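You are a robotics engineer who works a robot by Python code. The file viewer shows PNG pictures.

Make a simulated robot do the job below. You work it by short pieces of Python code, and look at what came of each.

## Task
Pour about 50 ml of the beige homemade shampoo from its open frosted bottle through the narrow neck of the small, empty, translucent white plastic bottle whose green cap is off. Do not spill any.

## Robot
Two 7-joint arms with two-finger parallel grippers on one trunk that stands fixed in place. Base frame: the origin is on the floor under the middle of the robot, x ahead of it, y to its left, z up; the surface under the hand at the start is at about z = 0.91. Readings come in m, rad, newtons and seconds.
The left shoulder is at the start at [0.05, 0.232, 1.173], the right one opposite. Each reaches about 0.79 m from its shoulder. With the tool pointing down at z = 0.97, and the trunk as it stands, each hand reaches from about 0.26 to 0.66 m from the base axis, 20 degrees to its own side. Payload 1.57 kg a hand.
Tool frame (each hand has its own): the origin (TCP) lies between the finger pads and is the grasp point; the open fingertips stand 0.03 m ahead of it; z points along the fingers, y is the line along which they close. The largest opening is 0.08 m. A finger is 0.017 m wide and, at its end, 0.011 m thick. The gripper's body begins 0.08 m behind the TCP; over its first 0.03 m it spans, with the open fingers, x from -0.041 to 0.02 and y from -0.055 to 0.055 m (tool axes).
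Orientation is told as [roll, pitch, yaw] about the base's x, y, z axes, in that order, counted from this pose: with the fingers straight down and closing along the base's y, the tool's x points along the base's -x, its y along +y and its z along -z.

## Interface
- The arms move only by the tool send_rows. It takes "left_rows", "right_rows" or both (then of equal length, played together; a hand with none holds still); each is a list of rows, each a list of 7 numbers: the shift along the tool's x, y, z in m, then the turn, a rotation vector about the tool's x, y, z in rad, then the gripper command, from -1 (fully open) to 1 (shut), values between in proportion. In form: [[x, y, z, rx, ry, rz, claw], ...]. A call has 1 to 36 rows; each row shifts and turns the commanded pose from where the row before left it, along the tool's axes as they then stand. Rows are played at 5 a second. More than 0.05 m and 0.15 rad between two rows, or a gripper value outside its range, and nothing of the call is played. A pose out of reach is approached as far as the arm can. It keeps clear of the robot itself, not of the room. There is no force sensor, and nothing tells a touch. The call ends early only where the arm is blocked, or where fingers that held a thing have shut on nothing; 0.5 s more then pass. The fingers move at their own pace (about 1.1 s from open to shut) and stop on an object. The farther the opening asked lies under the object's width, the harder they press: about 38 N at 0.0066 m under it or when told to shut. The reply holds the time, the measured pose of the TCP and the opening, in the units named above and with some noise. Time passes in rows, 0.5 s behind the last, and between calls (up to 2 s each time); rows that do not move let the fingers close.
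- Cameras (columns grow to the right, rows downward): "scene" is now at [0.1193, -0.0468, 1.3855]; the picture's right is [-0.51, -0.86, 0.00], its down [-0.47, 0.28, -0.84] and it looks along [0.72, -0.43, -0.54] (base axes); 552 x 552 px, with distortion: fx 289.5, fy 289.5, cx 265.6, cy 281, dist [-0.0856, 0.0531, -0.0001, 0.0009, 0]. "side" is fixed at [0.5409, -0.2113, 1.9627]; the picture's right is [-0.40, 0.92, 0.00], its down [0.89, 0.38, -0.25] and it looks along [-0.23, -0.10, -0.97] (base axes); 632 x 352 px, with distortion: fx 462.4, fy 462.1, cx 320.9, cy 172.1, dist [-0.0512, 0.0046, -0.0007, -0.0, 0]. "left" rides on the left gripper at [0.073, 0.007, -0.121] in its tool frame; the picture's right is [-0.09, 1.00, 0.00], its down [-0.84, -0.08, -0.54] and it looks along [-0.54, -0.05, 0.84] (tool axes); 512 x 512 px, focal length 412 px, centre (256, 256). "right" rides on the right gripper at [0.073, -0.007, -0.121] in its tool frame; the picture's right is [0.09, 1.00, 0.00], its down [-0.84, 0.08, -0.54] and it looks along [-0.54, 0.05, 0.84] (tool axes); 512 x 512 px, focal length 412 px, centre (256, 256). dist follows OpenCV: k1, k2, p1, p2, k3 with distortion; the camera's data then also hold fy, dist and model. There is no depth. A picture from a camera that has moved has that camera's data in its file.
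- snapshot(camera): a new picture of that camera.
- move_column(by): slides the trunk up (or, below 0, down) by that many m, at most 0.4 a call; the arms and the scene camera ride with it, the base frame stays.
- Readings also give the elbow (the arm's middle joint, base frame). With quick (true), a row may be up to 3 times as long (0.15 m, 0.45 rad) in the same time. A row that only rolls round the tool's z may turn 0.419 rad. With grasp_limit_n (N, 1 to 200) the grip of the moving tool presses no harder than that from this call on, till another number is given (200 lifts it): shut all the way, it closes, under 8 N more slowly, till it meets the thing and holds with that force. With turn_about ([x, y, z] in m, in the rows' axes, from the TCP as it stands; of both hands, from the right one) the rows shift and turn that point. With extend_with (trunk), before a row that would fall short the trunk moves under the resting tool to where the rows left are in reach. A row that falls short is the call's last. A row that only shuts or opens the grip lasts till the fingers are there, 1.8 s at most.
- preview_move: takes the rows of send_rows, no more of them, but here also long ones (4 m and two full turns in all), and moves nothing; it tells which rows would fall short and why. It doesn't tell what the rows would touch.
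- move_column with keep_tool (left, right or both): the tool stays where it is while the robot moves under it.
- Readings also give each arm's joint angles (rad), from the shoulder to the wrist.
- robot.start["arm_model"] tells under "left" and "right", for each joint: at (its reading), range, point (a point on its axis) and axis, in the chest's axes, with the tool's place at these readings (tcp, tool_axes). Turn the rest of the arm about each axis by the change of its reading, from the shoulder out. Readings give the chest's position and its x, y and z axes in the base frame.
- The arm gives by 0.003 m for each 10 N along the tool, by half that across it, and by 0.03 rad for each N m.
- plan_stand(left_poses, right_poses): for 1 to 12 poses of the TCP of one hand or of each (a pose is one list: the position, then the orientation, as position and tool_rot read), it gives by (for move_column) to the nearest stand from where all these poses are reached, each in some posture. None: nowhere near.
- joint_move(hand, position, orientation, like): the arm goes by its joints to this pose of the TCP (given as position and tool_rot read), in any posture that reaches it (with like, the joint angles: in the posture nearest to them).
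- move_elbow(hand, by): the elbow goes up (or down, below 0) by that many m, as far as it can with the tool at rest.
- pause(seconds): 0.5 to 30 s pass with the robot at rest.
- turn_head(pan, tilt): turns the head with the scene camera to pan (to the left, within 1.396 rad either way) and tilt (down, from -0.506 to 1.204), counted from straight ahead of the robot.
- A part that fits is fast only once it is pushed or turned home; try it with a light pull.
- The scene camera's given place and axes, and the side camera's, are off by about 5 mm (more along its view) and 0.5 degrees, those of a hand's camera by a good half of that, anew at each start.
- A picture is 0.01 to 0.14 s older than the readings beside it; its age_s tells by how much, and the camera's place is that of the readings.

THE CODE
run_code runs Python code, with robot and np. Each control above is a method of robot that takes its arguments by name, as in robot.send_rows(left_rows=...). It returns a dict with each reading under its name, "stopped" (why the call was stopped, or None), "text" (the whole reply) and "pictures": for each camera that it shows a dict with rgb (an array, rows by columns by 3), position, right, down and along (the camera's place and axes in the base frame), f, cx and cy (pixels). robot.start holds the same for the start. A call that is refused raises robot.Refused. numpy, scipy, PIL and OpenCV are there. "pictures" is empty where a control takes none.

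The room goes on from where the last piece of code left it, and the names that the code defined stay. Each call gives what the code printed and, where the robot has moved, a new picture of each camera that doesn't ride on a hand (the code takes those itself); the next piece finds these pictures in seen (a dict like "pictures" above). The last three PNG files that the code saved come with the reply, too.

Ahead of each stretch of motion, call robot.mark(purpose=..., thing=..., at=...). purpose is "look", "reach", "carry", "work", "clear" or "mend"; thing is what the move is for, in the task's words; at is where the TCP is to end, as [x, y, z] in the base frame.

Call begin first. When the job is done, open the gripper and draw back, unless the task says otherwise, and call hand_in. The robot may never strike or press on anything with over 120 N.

Request:
begin()

```text
The code runs in /workdir/runs/start0.
time: 0.0
left_position: [0.3489, -0.0141, 1.2901]
left_tool_rot: [-0.002, -0.001, 0.003]
left_grip_width: 0.0799
left_joint angles: [2.279, 0.054, -1.37, 1.168, -0.953, 2.011, -1.808]
left_elbow: [0.2741, 0.2273, 1.3703]
right_position: [0.3148, -0.4754, 1.3675]
right_tool_rot: [-0.004, -0.001, 0.002]
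right_grip_width: 0.0802
right_joint angles: [2.731, 0.054, 1.93, 0.892, 0.405, 2.011, 2.136]
right_elbow: [0.1727, -0.2665, 1.4372]
trunk travel left (down, up): [-0.342, 0.101]
chest position: [-0.0003, -0.001, 1.1737]
chest axes: [[1.0, 0.0002, 0.0], [-0.0002, 1.0, 0.0], [0.0, 0.0, 1.0]]
head pan, tilt: [-0.532, 0.574]
at 0 s; pictures: scene, side
```

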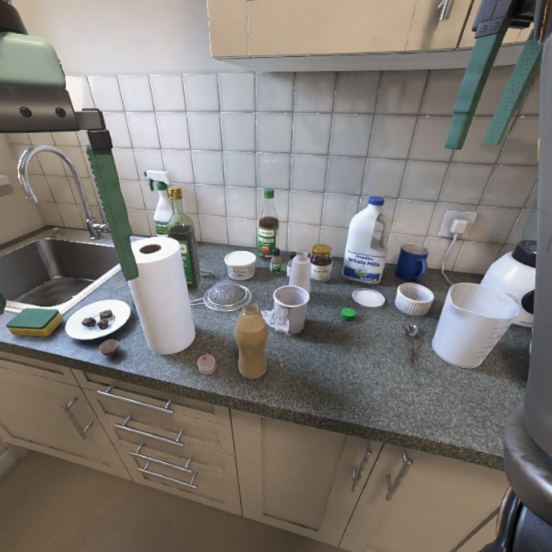

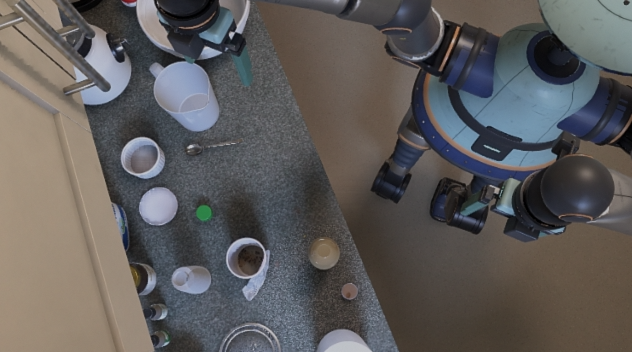

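```python
from PIL import Image
import cv2
print(robot.start.keys())
for k,v in robot.start.items():
    if k!='pictures': print(k, v)
for c,p in robot.start['pictures'].items():
    print(c,{k:v for k,v in p.items() if k!='rgb'})
def crop(p,box,s,name):
    im=Image.fromarray(p['rgb'] if isinstance(p,dict) else p).crop(box); im=im.resize((im.width*s,im.height*s),Image.BICUBIC); im.save(name)
P0=robot.start['pictures']
crop(P0['scene'],(190,220,390,400),5,'a.png')
crop(P0['side'],(140,190,380,350),4,'b.png')
```

```text
dict_keys(['stopped', 'text', 'time', 'left_position', 'left_tool_rot', 'left_grip_width', 'left_joint angles', 'left_elbow', 'right_position', 'right_tool_rot', 'right_grip_width', 'right_joint angles', 'right_elbow', 'trunk travel left (down, up)', 'chest position', 'chest axes', 'head pan, tilt', 'pictures', 'arm_model'])
stopped None
text time: 0.0
left_position: [0.3489, -0.0141, 1.2901]
left_tool_rot: [-0.002, -0.001, 0.003]
left_grip_width: 0.0799
left_joint angles: [2.279, 0.054, -1.37, 1.168, -0.953, 2.011, -1.808]
left_elbow: [0.2741, 0.2273, 1.3703]
right_position: [0.3148, -0.4754, 1.3675]
right_tool_rot: [-0.004, -0.001, 0.002]
right_grip_width: 0.0802
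right_joint angles: [2.731, 0.054, 1.93, 0.892, 0.405, 2.011, 2.136]
right_elbow: [0.1727, -0.2665, 1.4372]
trunk travel left (down, up): [-0.342, 0.101]
chest position: [-0.0003, -0.001, 1.1737]
chest axes: [[1.0, 0.0002, 0.0], [-0.0002, 1.0, 0.0], [0.0, 0.0, 1.0]]
head pan, tilt: [-0.532, 0.574]
time 0.0
left_position [0.3489, -0.0141, 1.2901]
left_tool_rot [-0.002, -0.001, 0.003]
left_grip_width 0.0799
left_joint angles [2.279, 0.054, -1.37, 1.168, -0.953, 2.011, -1.808]
left_elbow [0.2741, 0.2273, 1.3703]
right_position [0.3148, -0.4754, 1.3675]
right_tool_rot [-0.004, -0.001, 0.002]
right_grip_width 0.0802
right_joint angles [2.731, 0.054, 1.93, 0.892, 0.405, 2.011, 2.136]
right_elbow [0.1727, -0.2665, 1.4372]
trunk travel left (down, up) [-0.342, 0.101]
chest position [-0.0003, -0.001, 1.1737]
chest axes [[1.0, 0.0002, 0.0], [-0.0002, 1.0, 0.0], [0.0, 0.0, 1.0]]
head pan, tilt [-0.532, 0.574]
arm_model {'left': {'at': [2.27905, 0.05463, -1.36939, 1.16728, -0.9526, 2.00992, -1.80886], 'range': [[-1.15192, 2.96706], [-0.40143, 2.56563], [-2.56563, 2.56563], [0.03491, 2.51327], [-2.86234, 2.86234], [-2.00713, 2.00713], [-3.00197, 3.00197]], 'point': [[0.05, 0.1677, 0.0], [0.05, 0.2321, 0.0], [0.117, 0.2369, 0.0574], [0.2716, 0.2286, 0.195], [0.3059, 0.1572, 0.2444], [0.3476, -0.013, 0.3271], [0.3476, -0.0131, 0.2721]], 'axis': [[0.0, -1.0, 0.0], [-0.6505, 0.0, 0.7595], [-0.7584, -0.0547, -0.6495], [0.6457, -0.1997, -0.7371], [-0.2155, 0.8783, -0.4268], [0.9712, 0.2383, -0.0001], [-0.0003, 0.0018, 1.0]], 'slides': [False, False, False, False, False, False, False], 'tcp': [0.3477, -0.0134, 0.1171], 'tool_axes': [[-1.0, -0.0025, -0.0003], [-0.0025, 1.0, -0.0018], [0.0003, -0.0018, -1.0]]}, 'right': {'at': [2.73057, 0.05463, 1.93103, 0.89256, 0.40492, 2.00992, 2.13646], 'range':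 [[-1.15192, 2.96706], [-0.40143, 2.56563], [-2.56563, 2.56563], [0.03491, 2.51327], [-2.86234, 2.86234], [-2.00713, 2.00713], [-3.00197, 3.00197]], 'point': [[0.05, -0.1677, 0.0], [0.05, -0.2321, 0.0], [0.0852, -0.2369, 0.0809], [0.1735, -0.2669, 0.2658], [0.2203, -0.3255, 0.3215], [0.3144, -0.4731, 0.4045], [0.3145, -0.4733, 0.3495]], 'axis': [[0.0, -1.0, 0.0], [0.9167, 0.0, -0.3995], [0.3989, -0.0546, 0.9154], [0.8656, 0.3519, -0.3562], [0.486, -0.7619, 0.4281], [0.8432, 0.5376, -0.0002], [0.0016, -0.0029, -1.0]], 'slides': [False, False, False, False, False, False, False], 'tcp': [0.3148, -0.4737, 0.1945], 'tool_axes': [[-1.0, -0.002, -0.0016], [-0.002, 1.0, -0.0029], [0.0016, -0.0029, -1.0]]}}
scene {'position': array([ 0.1193, -0.0468,  1.3855]), 'right': array([-0.5077, -0.8615,  0.    ]), 'down': array([-0.4683,  0.2759, -0.8394]), 'along': array([ 0.7232, -0.4262, -0.5435]), 'f': 289.5, 'cx': 265.6, 'cy': 281.0, 'fy': 289.5, 'dist': array([-0.0856,  0.0531, -0.0001,  0.0009,  0.    ]), 'model': 'radial', 'age_s': 0.03}
right {'position': array([ 0.2415, -0.4793,  1.4897]), 'right': array([-0.0949,  0.9954, -0.0027]), 'down': array([0.8356, 0.0811, 0.5434]), 'along': array([ 0.5411,  0.0493, -0.8395]), 'f': 412.5, 'cx': 256.0, 'cy': 256.0, 'age_s': 0.014}
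left {'position': array([ 0.2731, -0.0069,  1.4123]), 'right': array([ 0.0904,  0.9959, -0.0014]), 'down': array([ 0.8363, -0.0751,  0.5432]), 'along': array([ 0.5408, -0.0503, -0.8396]), 'f': 412.5, 'cx': 256.0, 'cy': 256.0, 'age_s': 0.036}
side {'position': array([ 0.5409, -0.2113,  1.9627]), 'right': array([-0.3959,  0.9183,  0.    ]), 'down': array([ 0.8894,  0.3835, -0.2489]), 'along': array([-0.2285, -0.0985, -0.9685]), 'f': 462.4, 'cx': 320.9, 'cy': 172.1, 'fy': 462.1, 'dist': array([-0.0512,  0.0046, -0.0007, -0.    ,  0.    ]), 'model': 'radial', 'age_s': 0.027}
at 0 s; pictures: a.png, b.png
```

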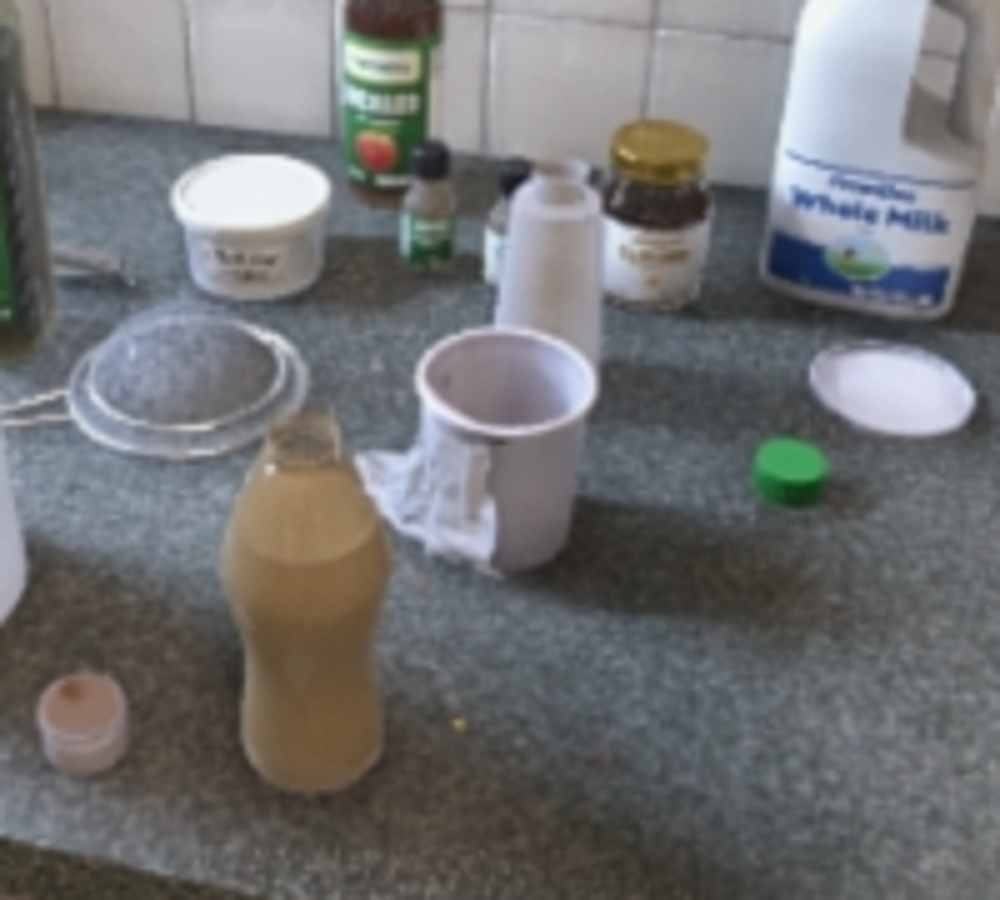

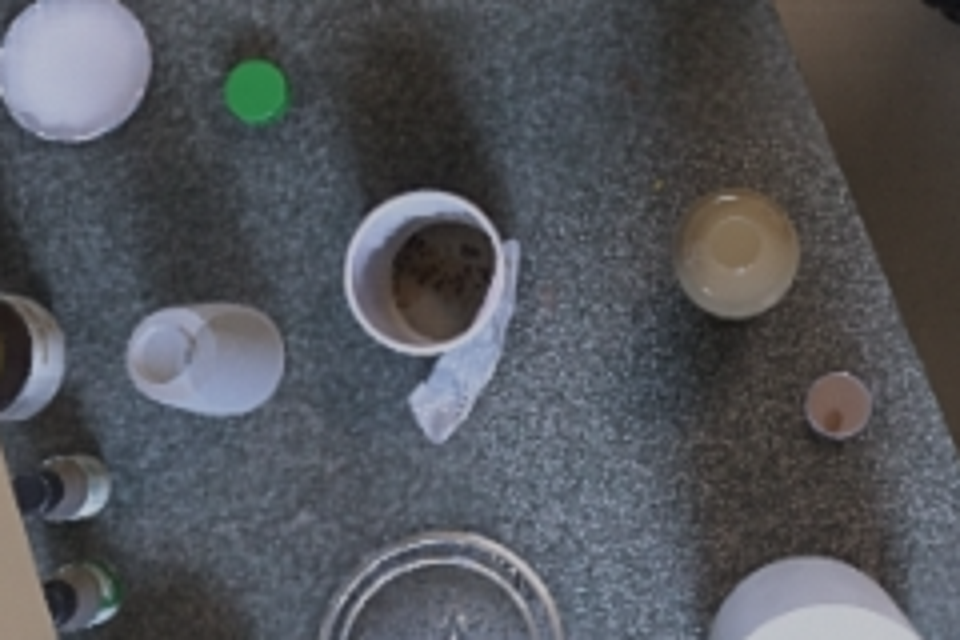

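```python
def snap(c):
    r=robot.snapshot(camera=c); return r['pictures'][c]
def snapavg(c,n=6):
    ps=[snap(c) for _ in range(n)]
    p=dict(ps[-1]); p['rgb']=np.round(np.mean([q['rgb'].astype(float) for q in ps],0)).astype(np.uint8)
    for k in ['position','right','down','along']: p[k]=np.mean([q[k] for q in ps],0)
    return p
r=robot.snapshot(camera='left'); print(r['text'])
crop(P0['left'],(0,0,512,512),2,'a.png')
crop(P0['right'],(0,0,512,512),2,'b.png')
crop(P0['scene'],(0,0,552,552),2,'c.png')
```

```text
taken
at 0 s; pictures: a.png, b.png, c.png
```

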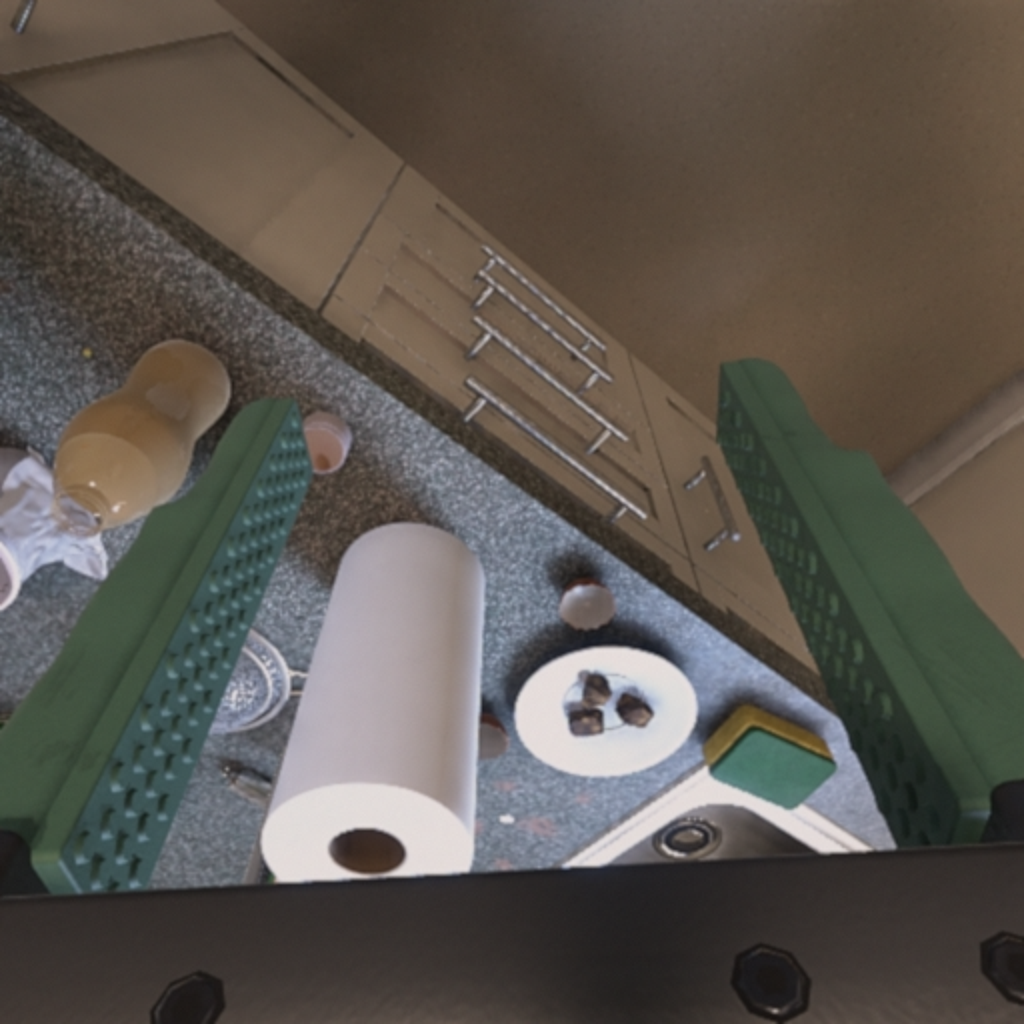

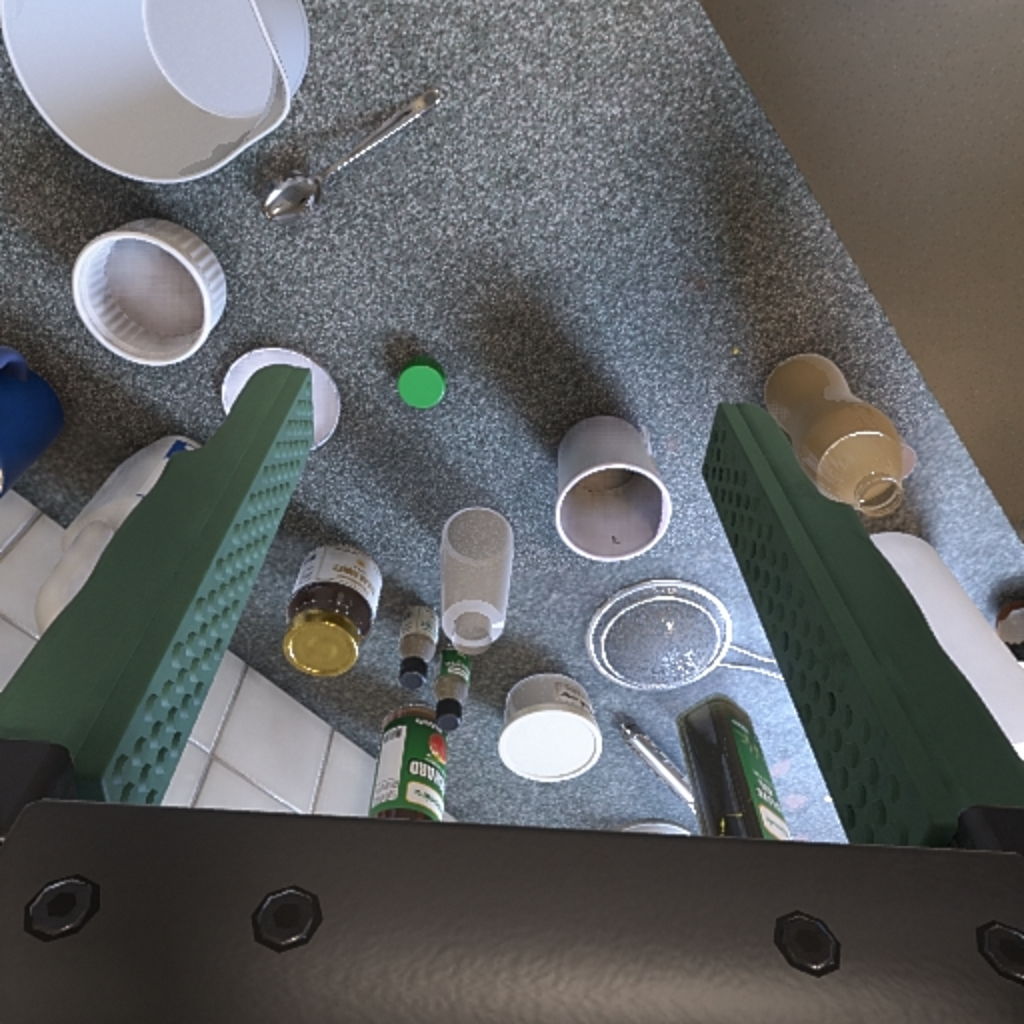

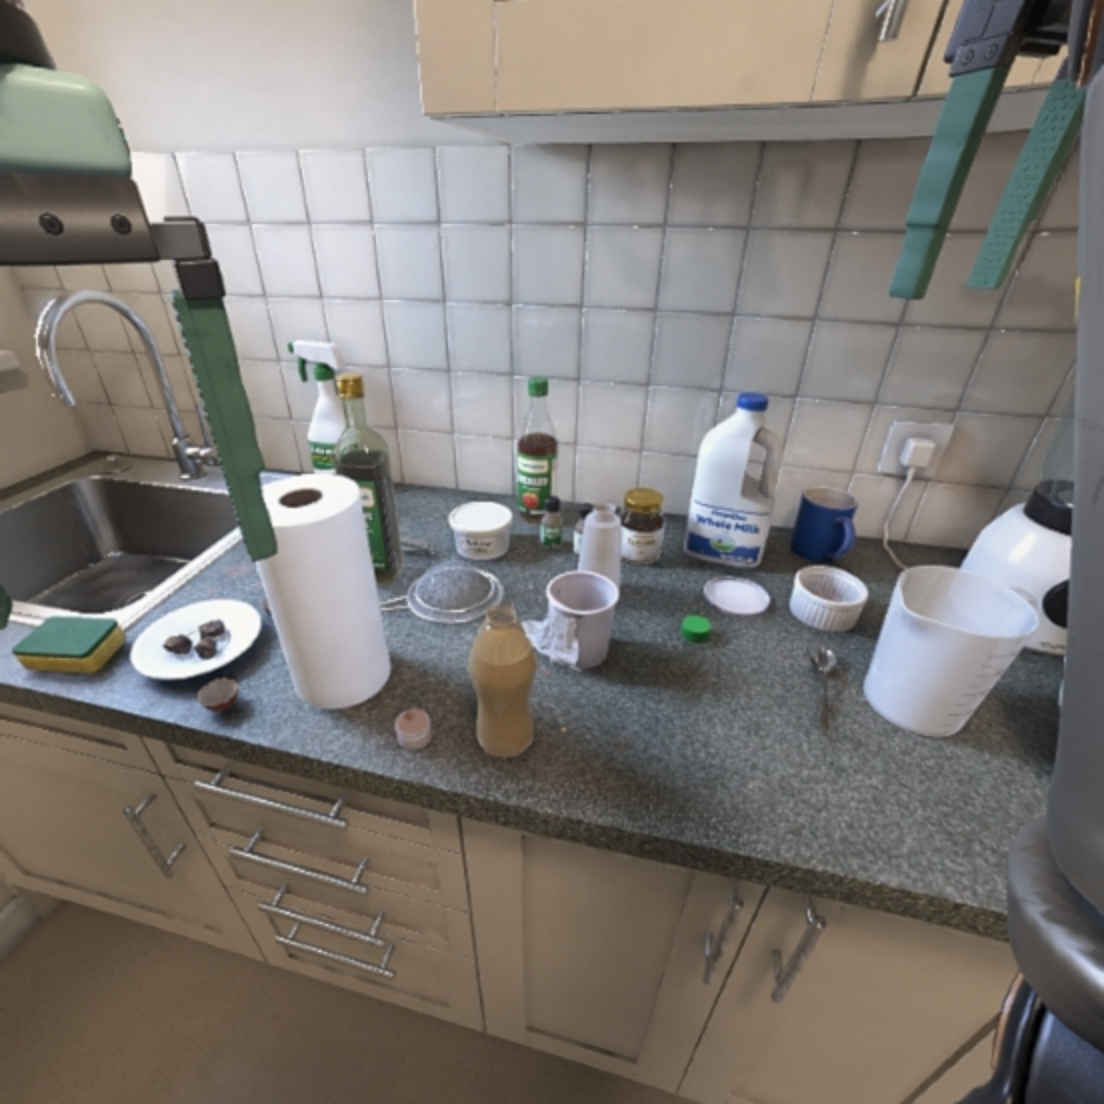

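```python
A={c:snapavg(c,8) for c in ['scene','side','left','right']}
for c in A: print(c,A[c]['position'],A[c]['along'], P0[c]['position'])
def ray(p,u,v):
    K=np.array([[p['f'],0,p['cx']],[0,p.get('fy',p['f']),p['cy']],[0,0,1.]])
    d=np.array(p.get('dist',np.zeros(5)),float)
    x,y=cv2.undistortPoints(np.array([[[u,v]]],float),K,d)[0,0]
    r=x*np.array(p['right'])+y*np.array(p['down'])+np.array(p['along'])
    return np.array(p['position']),r/np.linalg.norm(r)
def proj(p,X):
    X=np.atleast_2d(X)-p['position']
    x=X@p['right'];y=X@p['down'];z=X@p['along']
    x=x/z;y=y/z
    k1,k2,p1,p2,k3=p.get('dist',np.zeros(5))
    r2=x*x+y*y; s=1+k1*r2+k2*r2**2+k3*r2**3
    xd=x*s+2*p1*x*y+p2*(r2+2*x*x); yd=y*s+p1*(r2+2*y*y)+2*p2*x*y
    return np.c_[p['f']*xd+p['cx'],p.get('fy',p['f'])*yd+p['cy']]
def tri(obs):
    M=np.zeros((3,3));b=np.zeros(3);rs=[]
    for p,u,v in obs:
        o,d=ray(p,u,v);Q=np.eye(3)-np.outer(d,d);M+=Q;b+=Q@o;rs.append((o,Q))
    X=np.linalg.solve(M,b)
    return X,[round(float(np.linalg.norm(Q@(X-o))),4) for o,Q in rs]
def onz(p,u,v,z):
    o,d=ray(p,u,v);return o+d*(z-o[2])/d[2]
from PIL import ImageDraw
def gcrop(p,box,s,step=10,pts=None,grid=True,gain=None):
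    rgb=p['rgb']
    im=Image.fromarray(rgb).crop(box)
    if gain:
        a=np.asarray(im).astype(float); lo,hi=np.percentile(a,0.5),np.percentile(a,99.8); im=Image.fromarray(np.clip((a-lo)/(hi-lo)*255,0,255).astype(np.uint8))
    im=im.resize((im.width*s,im.height*s),Image.BICUBIC)
    d=ImageDraw.Draw(im)
    if grid:
      for u in range((box[0]//step+1)*step,box[2],step):
        x=(u-box[0]+.5)*s; d.line([x,0,x,8],fill='yellow'); d.text((x+2,8),str(u),fill='yellow')
      for v in range((box[1]//step+1)*step,box[3],step):
        y=(v-box[1]+.5)*s; d.line([0,y,8,y],fill='yellow'); d.text((10,y-5),str(v),fill='yellow')
    if pts is not None:
        for (u,v) in pts:
            x=(u-box[0]+.5)*s;y=(v-box[1]+.5)*s; d.ellipse([x-1,y-1,x+1,y+1],fill='red')
    return im
def hcat(ims,name):
    W=sum(i.width for i in ims);H=max(i.height for i in ims);o=Image.new('RGB',(W,H));x=0
    for i in ims:o.paste(i,(x,0));x+=i.width
    o.save(name)
hcat([gcrop(A['scene'],(225,295,280,385),10),gcrop(A['right'],(375,170,465,265),9)],'a.png')
hcat([gcrop(A['left'],(20,160,125,275),8),gcrop(A['side'],(300,230,350,280),10)],'b.png')
hcat([gcrop(A['scene'],(280,242,320,305),12),gcrop(A['right'],(212,245,264,335),10),gcrop(A['side'],(165,255,217,305),10)],'c.png')
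```

```text
scene [ 0.1193 -0.0468  1.3855] [ 0.7232 -0.4262 -0.5435] [ 0.1193 -0.0468  1.3855]
side [ 0.5409 -0.2113  1.9627] [-0.2285 -0.0985 -0.9685] [ 0.5409 -0.2113  1.9627]
left [ 0.2731 -0.0069  1.4123] [ 0.5408 -0.0503 -0.8396] [ 0.2731 -0.0069  1.4123]
right [ 0.2415 -0.4793  1.4897] [ 0.5411  0.0493 -0.8395] [ 0.2415 -0.4793  1.4897]
at 0 s; pictures: a.png, b.png, c.png
```

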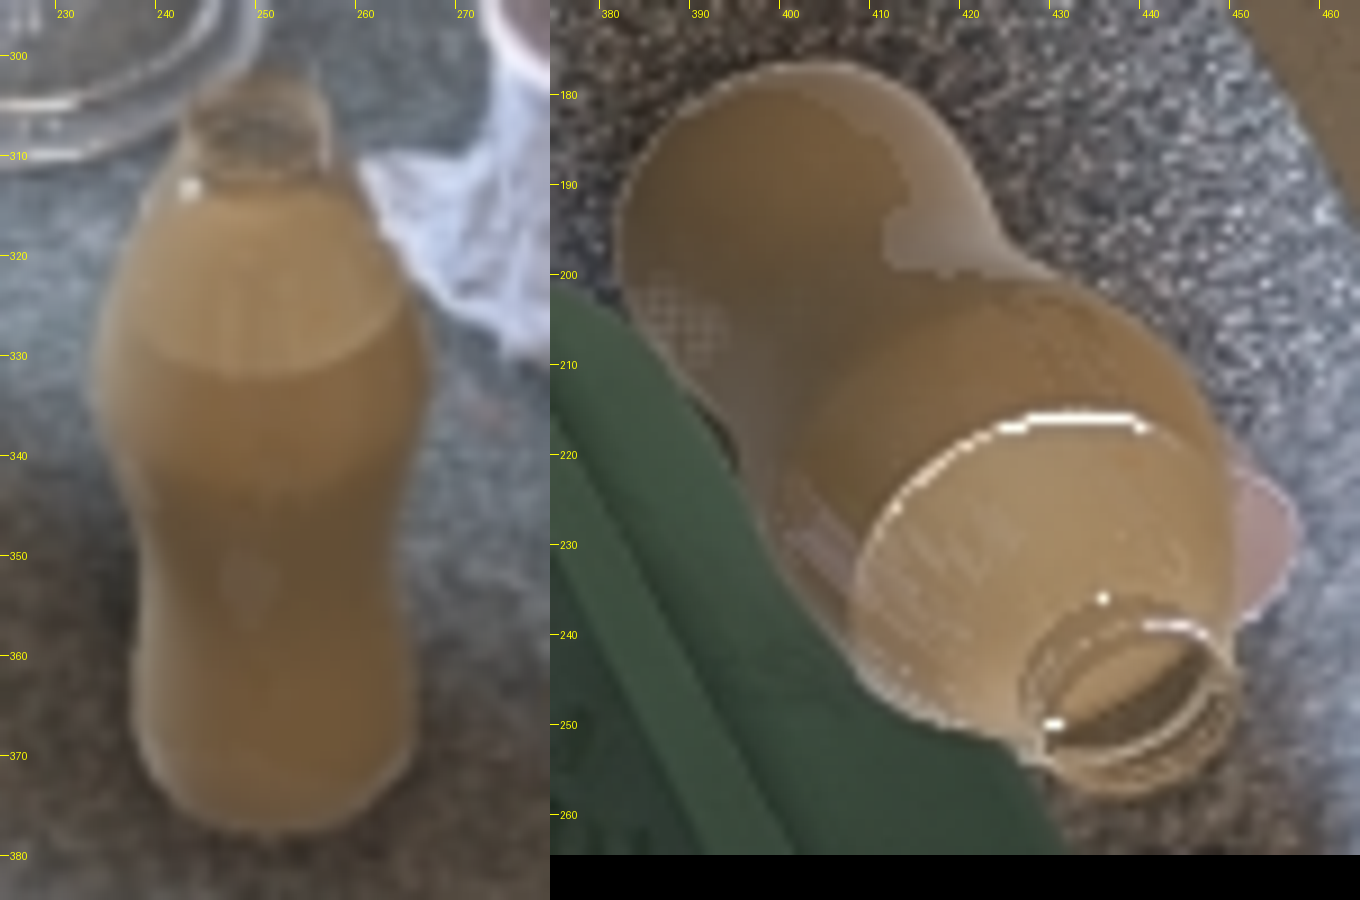

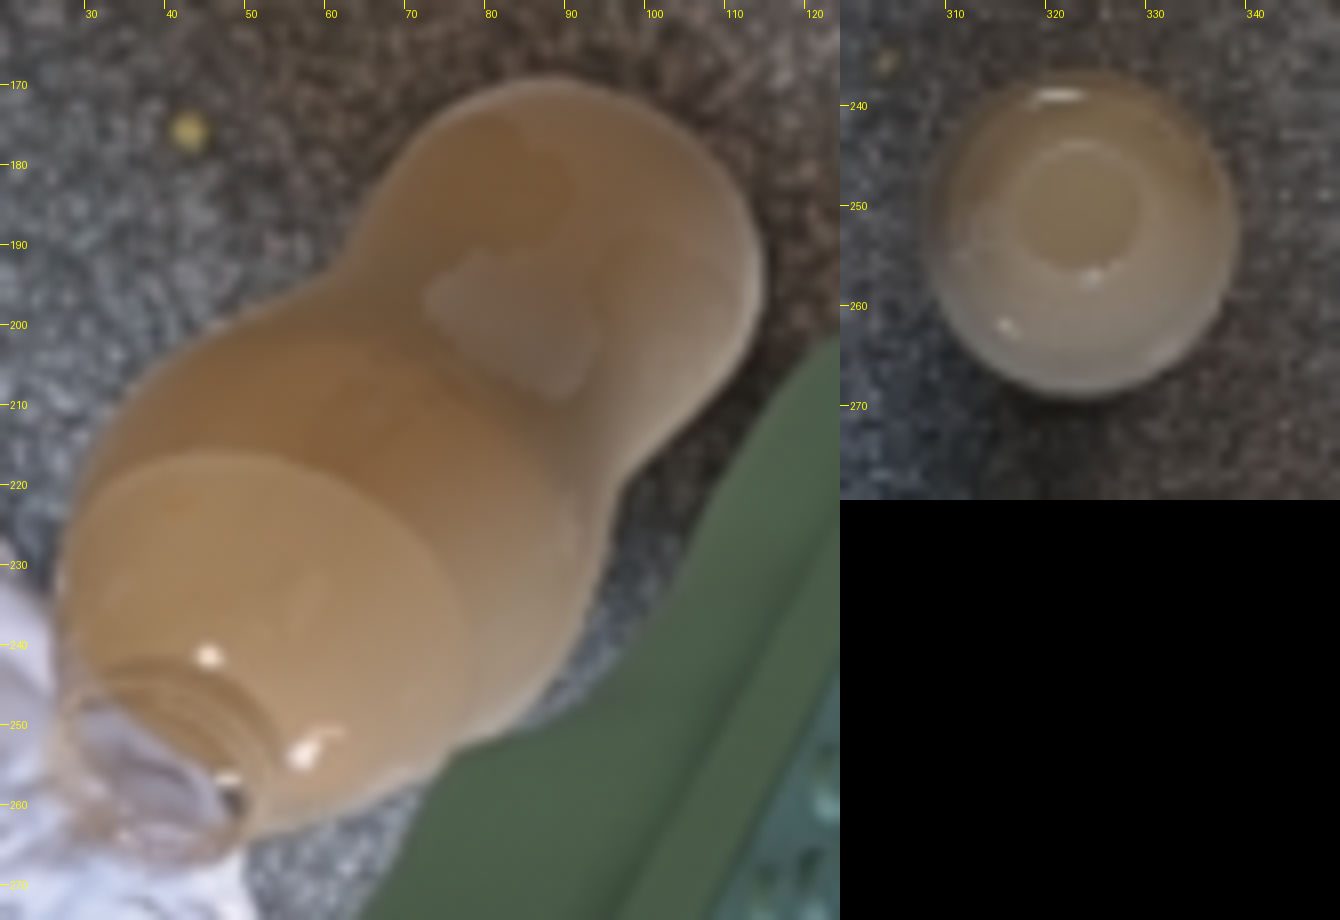

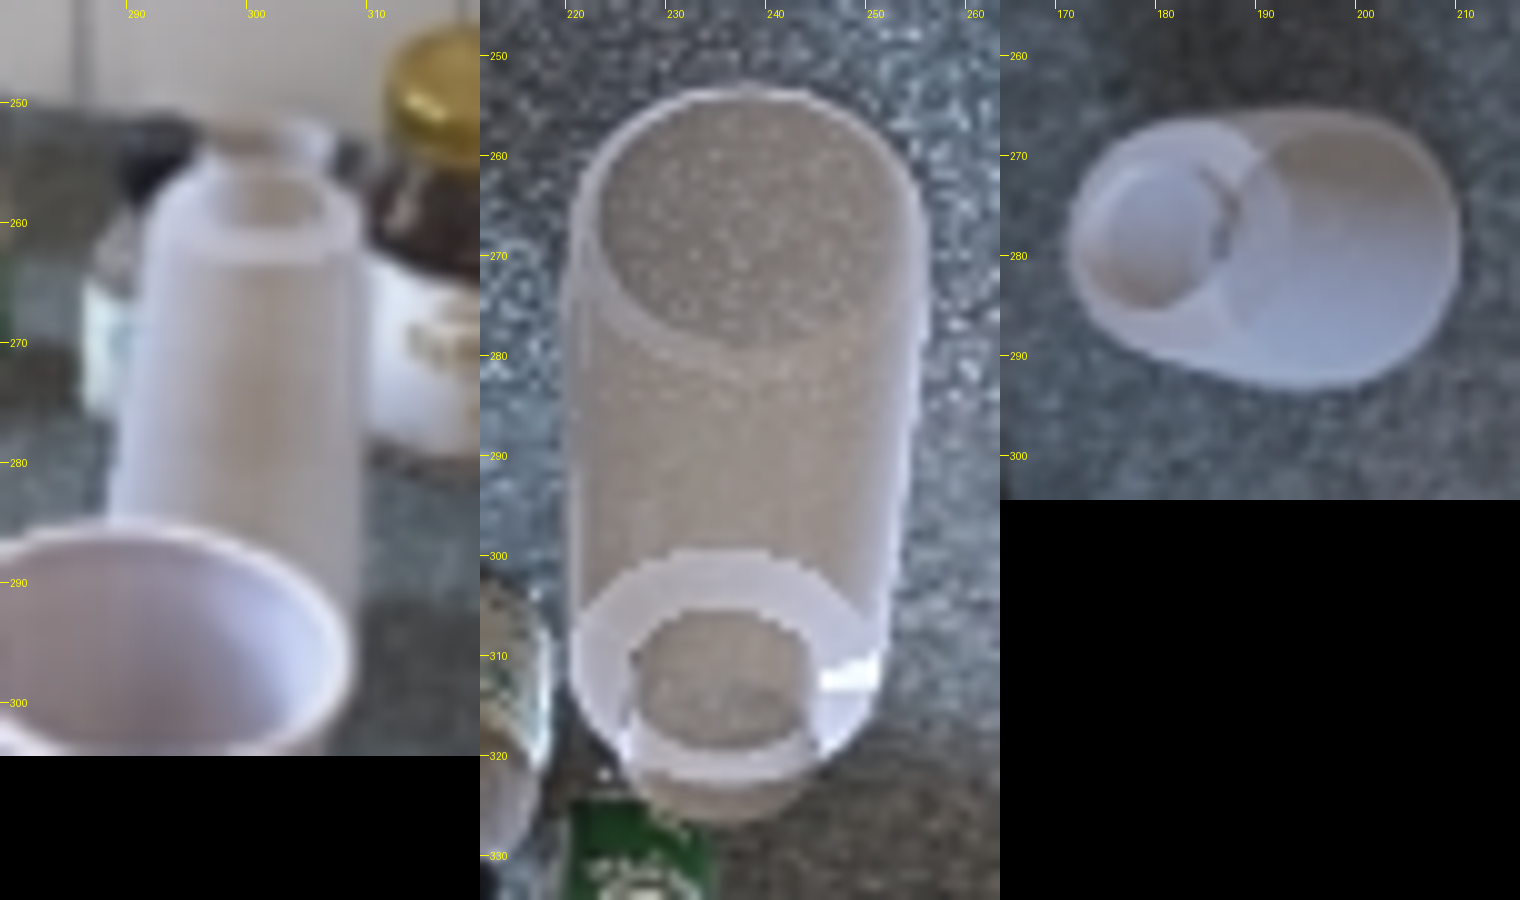

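```python
np.set_printoptions(precision=4,suppress=True,linewidth=160)
sc,sd,L,R_=A['scene'],A['side'],A['left'],A['right']
print('shampoo mouth',tri([(sc,250,306.5),(sd,323.3,250),(L,38,258),(R_,439.8,248.3)]))
print('level',tri([(sc,250.5,322.5),(L,52.5,237.5),(R_,429,235)]))
print('small mouth',tri([(sc,302,254.5),(sd,178.5,277.8),(R_,235.3,319)]))
print('crumb',tri([(sc,281.4,364),(sd,304,235.7),(L,43,175.8),(R_,367.3,175.2)]))
print('green cap',tri([(sc,347.6,311.7),(sd,203.3,212.5),(R_,210.3,192.5)]))
print('cup top',tri([(sc,291,295.6),(sd,245.5,257.7),(R_,306,255.5)]))
print('towel top',tri([(sc,149.5,248.3),(L,183.5,425)]))
print('jar top',tri([(sc,321.5,248),(R_,160,323)]))
print('pink cap',tri([(sc,206,360),(sd,349.3,291),(L,161.5,224)]))
print('oil1',tri([(sc,275.6,249.5),(R_,224,360)]))
print('oil2',tri([(sc,293,253),(R_,205.5,340)]))
print('tub',tri([(sc,240,257.5),(R_,274.5,370)]))
print('ramekin',tri([(sc,414.8,292),(R_,70.5,149),(sd,139,155)]))
print('jug',tri([(sc,483,301),(sd,181,87)]))
for u,v in [(255,0),(320,160),(398,351)]: print('edge',onz(sd,u,v,0.91))
for u,v in [(200,242),(330,256),(480,277)]: print('wall',onz(sc,u,v,0.91))
for n,(u,v) in {'milk':(362,276),'olive':(187,285),'vinegar':(268,256),'towel':(170,338),'jug':(460,348),'sieve':(227,299)}.items(): print(n,onz(sc,u,v,0.91))
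```

```text
shampoo mouth (array([ 0.4748, -0.2354,  1.0745]), [0.0095, 0.0047, 0.0043, 0.0048])
level (array([ 0.4785, -0.2356,  1.035 ]), [0.0083, 0.0081, 0.0035])
small mouth (array([ 0.6365, -0.4703,  1.0419]), [0.0092, 0.0085, 0.0035])
crumb (array([ 0.4506, -0.2922,  0.916 ]), [0.0104, 0.0054, 0.0049, 0.0059])
green cap (array([ 0.4968, -0.5201,  0.9285]), [0.0096, 0.0082, 0.0042])
cup top (array([ 0.5484, -0.3765,  0.9987]), [0.0081, 0.0068, 0.004])
towel top (array([ 0.6218, -0.1058,  1.1605]), [0.0054, 0.0054])
jar top (array([ 0.7057, -0.59  ,  0.9954]), [0.0031, 0.0031])
pink cap (array([ 0.5183, -0.1507,  0.941 ]), [0.0063, 0.004, 0.0026])
oil1 (array([ 0.7974, -0.484 ,  0.9781]), [0.0021, 0.0021])
oil2 (array([ 0.7524, -0.5181,  0.9773]), [0.0019, 0.0019])
tub (array([ 0.8477, -0.3862,  0.9511]), [0.0046, 0.0046])
ramekin (array([ 0.4401, -0.7044,  0.9579]), [0.0115, 0.0024, 0.0102])
jug (array([ 0.2788, -0.6491,  1.0525]), [0.0078, 0.0078])
edge [-0.067  -0.6615  0.91  ]
edge [ 0.2662 -0.332   0.91  ]
edge [ 0.5929 -0.0078  0.91  ]
wall [ 1.1179 -0.3424  0.91  ]
wall [ 0.7763 -0.6959  0.91  ]
wall [ 0.4255 -1.0198  0.91  ]
milk [ 0.6236 -0.6943  0.91  ]
olive [ 0.852  -0.2068  0.91  ]
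vinegar [ 0.8861 -0.5084  0.91  ]
towel [ 0.6542 -0.1023  0.91  ]
jug [ 0.2859 -0.658   0.91  ]
sieve [ 0.7273 -0.2813  0.91  ]
at 0 s; pictures: none, as the robot has not moved
```

```python
def ortho(p,z=0.91,x0=0.15,x1=0.95,y0=-0.85,y1=0.05,res=0.001):
    xs=np.arange(x1,x0,-res); ys=np.arange(y1,y0,-res)
    Y,X=np.meshgrid(ys,xs)
    W=np.c_[X.ravel(),Y.ravel(),np.full(X.size,z)]
    uv=proj(p,W).astype(np.float32)
    uv[((W-p['position'])@p['along'])<0.02]=-10
    return cv2.remap(p['rgb'],uv[:,0].reshape(X.shape),uv[:,1].reshape(X.shape),cv2.INTER_CUBIC)
O={c:ortho(A[c]) for c in A}
hcat([Image.fromarray(O['side']),Image.fromarray(O['right'])],'a.png')
hcat([Image.fromarray(O['scene']),Image.fromarray(O['left'])],'b.png')
hcat([gcrop(A['right'],(100,170,180,250),9),gcrop(A['right'],(335,185,415,265),9)],'c.png')
```

```text
at 0 s; pictures: a.png, b.png, c.png
```

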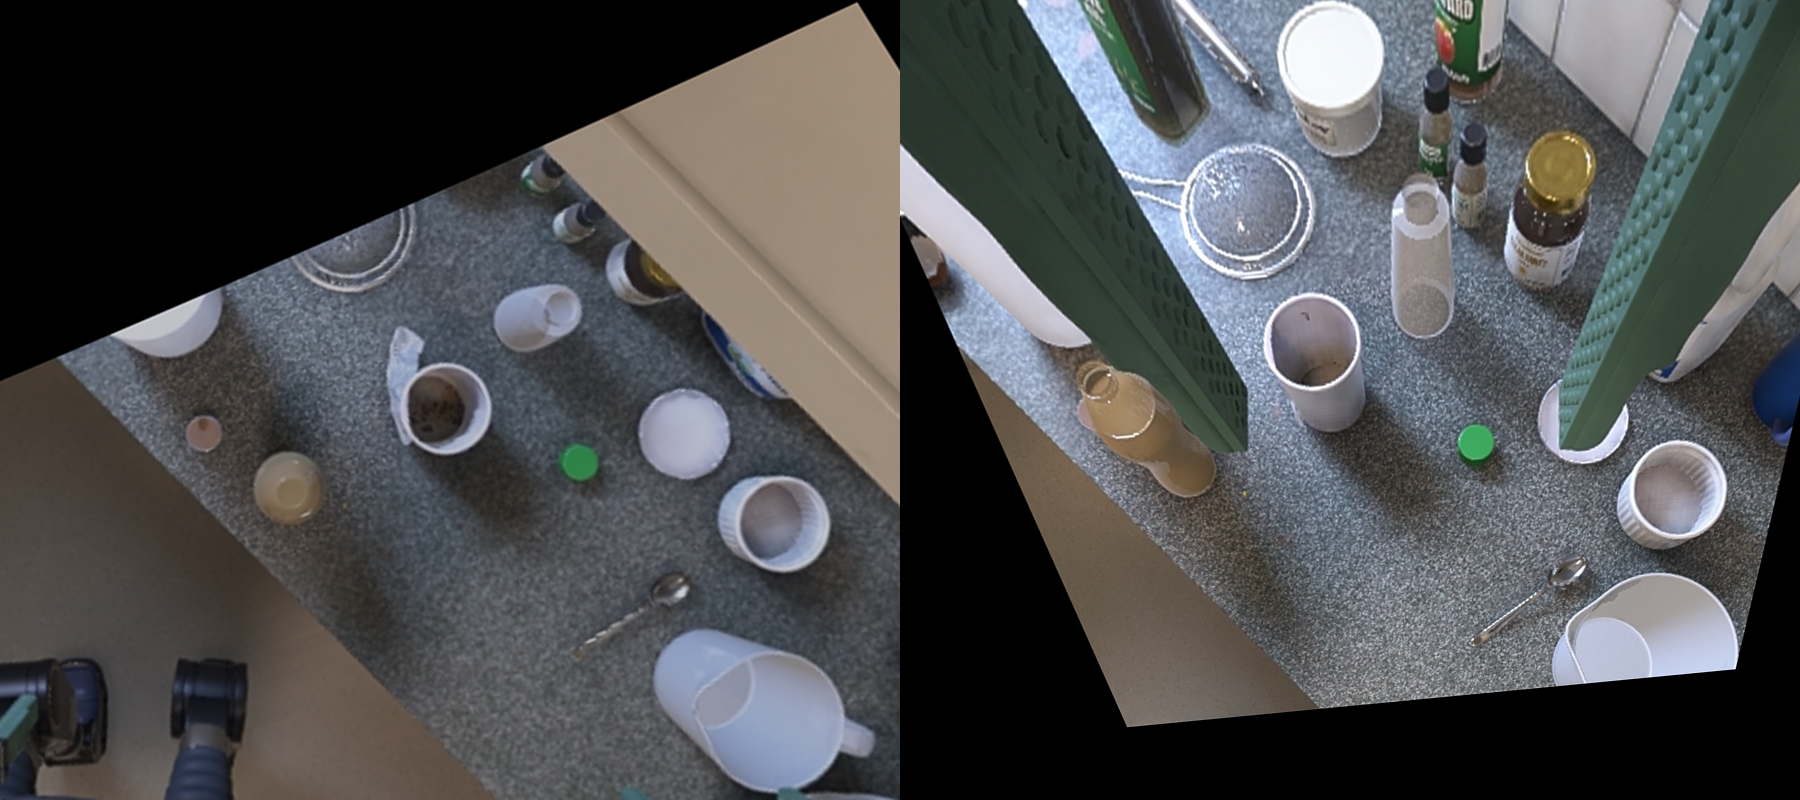

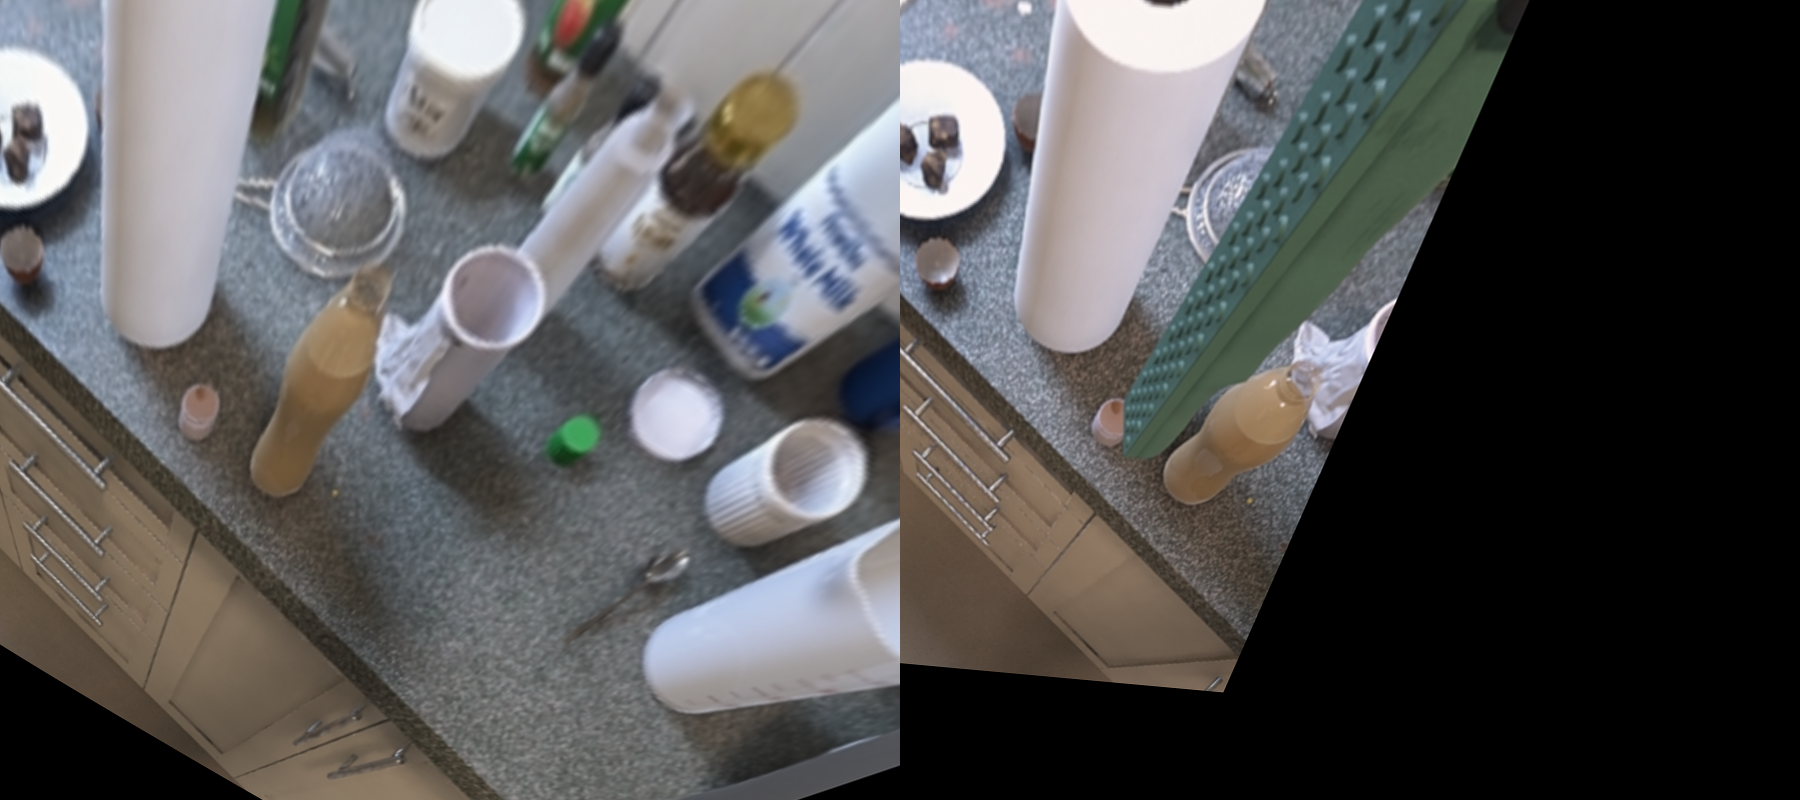

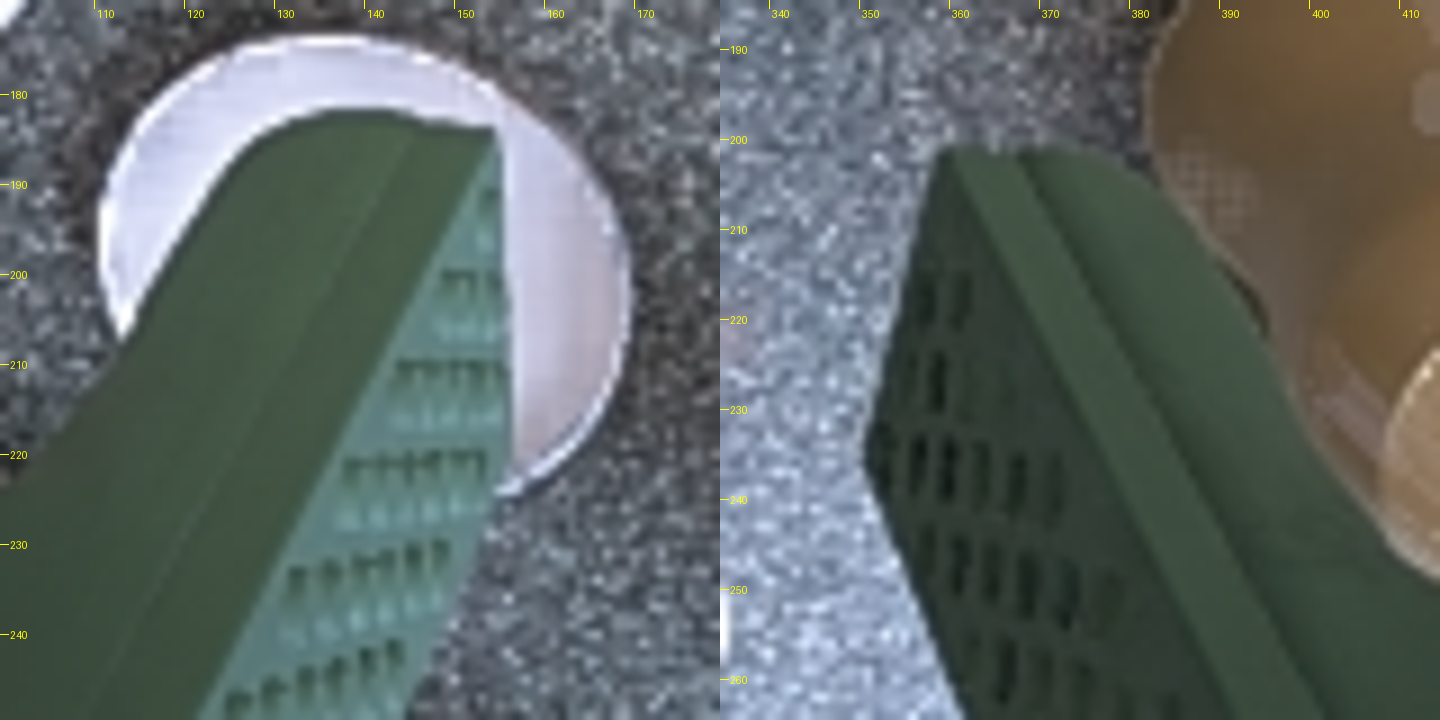

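```python
from scipy.spatial.transform import Rotation as Rot
from scipy.optimize import least_squares
R0=np.diag([-1.,1,-1])
def rpy2R(r): return Rot.from_euler('xyz',r).as_matrix()@R0
def R2rpy(R): return Rot.from_matrix(R@R0.T).as_euler('xyz')
def corr(p,e):
    q=dict(p); C=np.c_[p['right'],p['down'],p['along']]
    U,_,Vt=np.linalg.svd(C); C=U@Vt
    q['position']=np.array(p['position'])+C@e[:3]
    C2=C@Rot.from_rotvec(e[3:6]).as_matrix()
    q['right'],q['down'],q['along']=C2.T
    return q
def band(im,s1=1.3,s2=5):
    g=cv2.cvtColor(im,cv2.COLOR_RGB2GRAY).astype(np.float32); g=np.log(g+15)
    return cv2.GaussianBlur(g,(0,0),s1)-cv2.GaussianBlur(g,(0,0),s2)
def match(pa,pb,z=0.91,w=22,S=22,step=30,thr=0.5,s1=1.3,s2=5,**kw):
    x1,y1,res=0.95,0.05,0.001
    oa,ob=ortho(pa,z),ortho(pb,z); a,b=band(oa,s1,s2),band(ob,s1,s2); out=[]
    for i in range(w+S,a.shape[0]-w-S,step):
        for j in range(w+S,a.shape[1]-w-S,step):
            t=a[i-w:i+w+1,j-w:j+w+1]
            if t.std()<0.008 or oa[i-w:i+w+1,j-w:j+w+1].sum(2).min()==0: continue
            if ((t-t.mean())**4).mean()/t.var()**2>3.8: continue
            m=cv2.matchTemplate(b[i-w-S:i+w+S+1,j-w-S:j+w+S+1],t,cv2.TM_CCOEFF_NORMED)
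            k=np.unravel_index(m.argmax(),m.shape)
            if m.max()<thr or min(k)==0 or max(k)==2*S: continue
            m2=m.copy(); m2[max(0,k[0]-4):k[0]+5,max(0,k[1]-4):k[1]+5]=0
            if m2.max()>0.7*m.max(): continue
            di=0.5*(m[k[0]-1,k[1]]-m[k[0]+1,k[1]])/(m[k[0]-1,k[1]]-2*m[k]+m[k[0]+1,k[1]])
            dj=0.5*(m[k[0],k[1]-1]-m[k[0],k[1]+1])/(m[k[0],k[1]-1]-2*m[k]+m[k[0],k[1]+1])
            Xa=np.array([x1-i*res,y1-j*res,z]); Xb=np.array([x1-(i+k[0]-S+di)*res,y1-(j+k[1]-S+dj)*res,z])
            out.append((proj(pa,Xa)[0],proj(pb,Xb)[0],Xa,Xb-Xa,m.max()))
    return out
M={}
for a,b in [('side','right'),('left','right'),('scene','right'),('side','left'),('scene','left'),('scene','side')]:
    M[a,b]=match(A[a],A[b],S=28,thr=0.45)
    print(a,b,len(M[a,b]))
    for m in M[a,b][::max(1,len(M[a,b])//6)]: print('   ',m[2],m[3]*1000,round(float(m[4]),2))
# fingertips
for h in ['right','left']:
    T=np.array(robot.start[h+'_position']);Rt=rpy2R(robot.start[h+'_tool_rot'])
    print(h,proj(A[h],[T+Rt@np.array([x,y,0.03]) for y in(-.04,.04) for x in (.0085,-.0085)]))
    print(Rt.T@(A[h]['position']-T), Rt.T@np.c_[A[h]['right'],A[h]['down'],A[h]['along']])
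```

```text
side right 102
    [ 0.72 -0.39  0.91] [11.0733 -0.4121  0.    ] 0.94
    [ 0.54 -0.51  0.91] [11.5275  0.2414  0.    ] 0.81
    [ 0.45 -0.39  0.91] [11.5651 -0.5655  0.    ] 0.84
    [ 0.42 -0.54  0.91] [12.2074  0.5164  0.    ] 0.86
    [ 0.39 -0.57  0.91] [12.5126  0.8622  0.    ] 0.86
    [ 0.33 -0.48  0.91] [12.8405  0.318   0.    ] 0.85
left right 24
    [ 0.78 -0.27  0.91] [2.979  8.9517 0.    ] 0.48
    [ 0.63 -0.03  0.91] [ 4.9886 -0.0527  0.    ] 0.63
    [ 0.57 -0.12  0.91] [5.7308 1.2747 0.    ] 0.47
    [ 0.45 -0.18  0.91] [6.693  1.3074 0.    ] 0.79
    [ 0.42 -0.24  0.91] [7.0768 2.0809 0.    ] 0.95
    [ 0.39 -0.27  0.91] [7.533  2.3089 0.    ] 0.92
scene right 99
    [ 0.84 -0.27  0.91] [  0.6913 -13.5458   0.    ] 0.53
    [ 0.54 -0.48  0.91] [ -0.8539 -12.038    0.    ] 0.64
    [ 0.45 -0.42  0.91] [ -0.7683 -10.9624   0.    ] 0.73
    [ 0.42 -0.45  0.91] [ -1.1309 -10.9567   0.    ] 0.77
    [ 0.39 -0.48  0.91] [ -1.2854 -10.6514   0.    ] 0.79
    [ 0.33 -0.33  0.91] [-0.5004 -9.655   0.    ] 0.82
    [ 0.3  -0.57  0.91] [-2.0089 -9.9599  0.    ] 0.81
side left 18
    [ 0.72 -0.42  0.91] [ 4.4341 -4.7516  0.    ] 0.45
    [ 0.63 -0.36  0.91] [ 4.7082 -4.6599  0.    ] 0.83
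    [ 0.51 -0.15  0.91] [ 5.3192 -3.9777  0.    ] 0.63
    [ 0.48 -0.33  0.91] [ 4.2657 -4.232   0.    ] 0.73
    [ 0.42 -0.21  0.91] [ 4.1415 -3.9914  0.    ] 0.77
    [ 0.39 -0.27  0.91] [ 4.3882 -4.1127  0.    ] 0.88
scene left 21
    [ 0.9  -0.03  0.91] [ -2.7446 -16.6493   0.    ] 0.53
    [ 0.69 -0.03  0.91] [ -3.6777 -14.6657   0.    ] 0.59
    [ 0.63 -0.33  0.91] [ -7.437  -16.0627   0.    ] 0.68
    [ 0.51 -0.15  0.91] [ -5.8362 -12.2045   0.    ] 0.71
    [ 0.45 -0.24  0.91] [ -7.9814 -13.4572   0.    ] 0.83
    [ 0.42 -0.21  0.91] [ -6.8554 -12.4285   0.    ] 0.9
    [ 0.39 -0.27  0.91] [ -7.6584 -12.7158   0.    ] 0.89
scene side 118
    [ 0.87 -0.54  0.91] [16.933  -1.2566  0.    ] 0.78
    [ 0.57 -0.45  0.91] [-12.0287 -12.2749   0.    ] 0.48
    [ 0.45 -0.36  0.91] [-12.3799 -10.099    0.    ] 0.91
    [ 0.42 -0.51  0.91] [-13.6532 -11.5137   0.    ] 0.9
    [ 0.36 -0.39  0.91] [-13.2011  -9.7172   0.    ] 0.97
    [ 0.3  -0.57  0.91] [-15.5159 -11.2894   0.    ] 0.9
    [ 0.21 -0.54  0.91] [-16.119 -10.241   0.   ] 0.95
right [[148.8416 175.7377]
 [150.7974 214.5341]
 [350.5085 193.185 ]
 [341.7892 230.1434]]
[ 0.0732 -0.0042 -0.1223] [[ 0.0929 -0.8363 -0.5404]
 [ 0.9956  0.0773  0.0516]
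 [-0.0014 -0.5429  0.8398]]
left [[155.0165 199.8473]
 [164.015  236.1587]
 [354.6297 182.4844]
 [353.1727 220.5733]]
[ 0.0757  0.0072 -0.1223] [[-0.0934 -0.8366 -0.5398]
 [ 0.9956 -0.0787 -0.0502]
 [-0.0005 -0.5422  0.8402]]
at 0 s; pictures: none, as the robot has not moved
```

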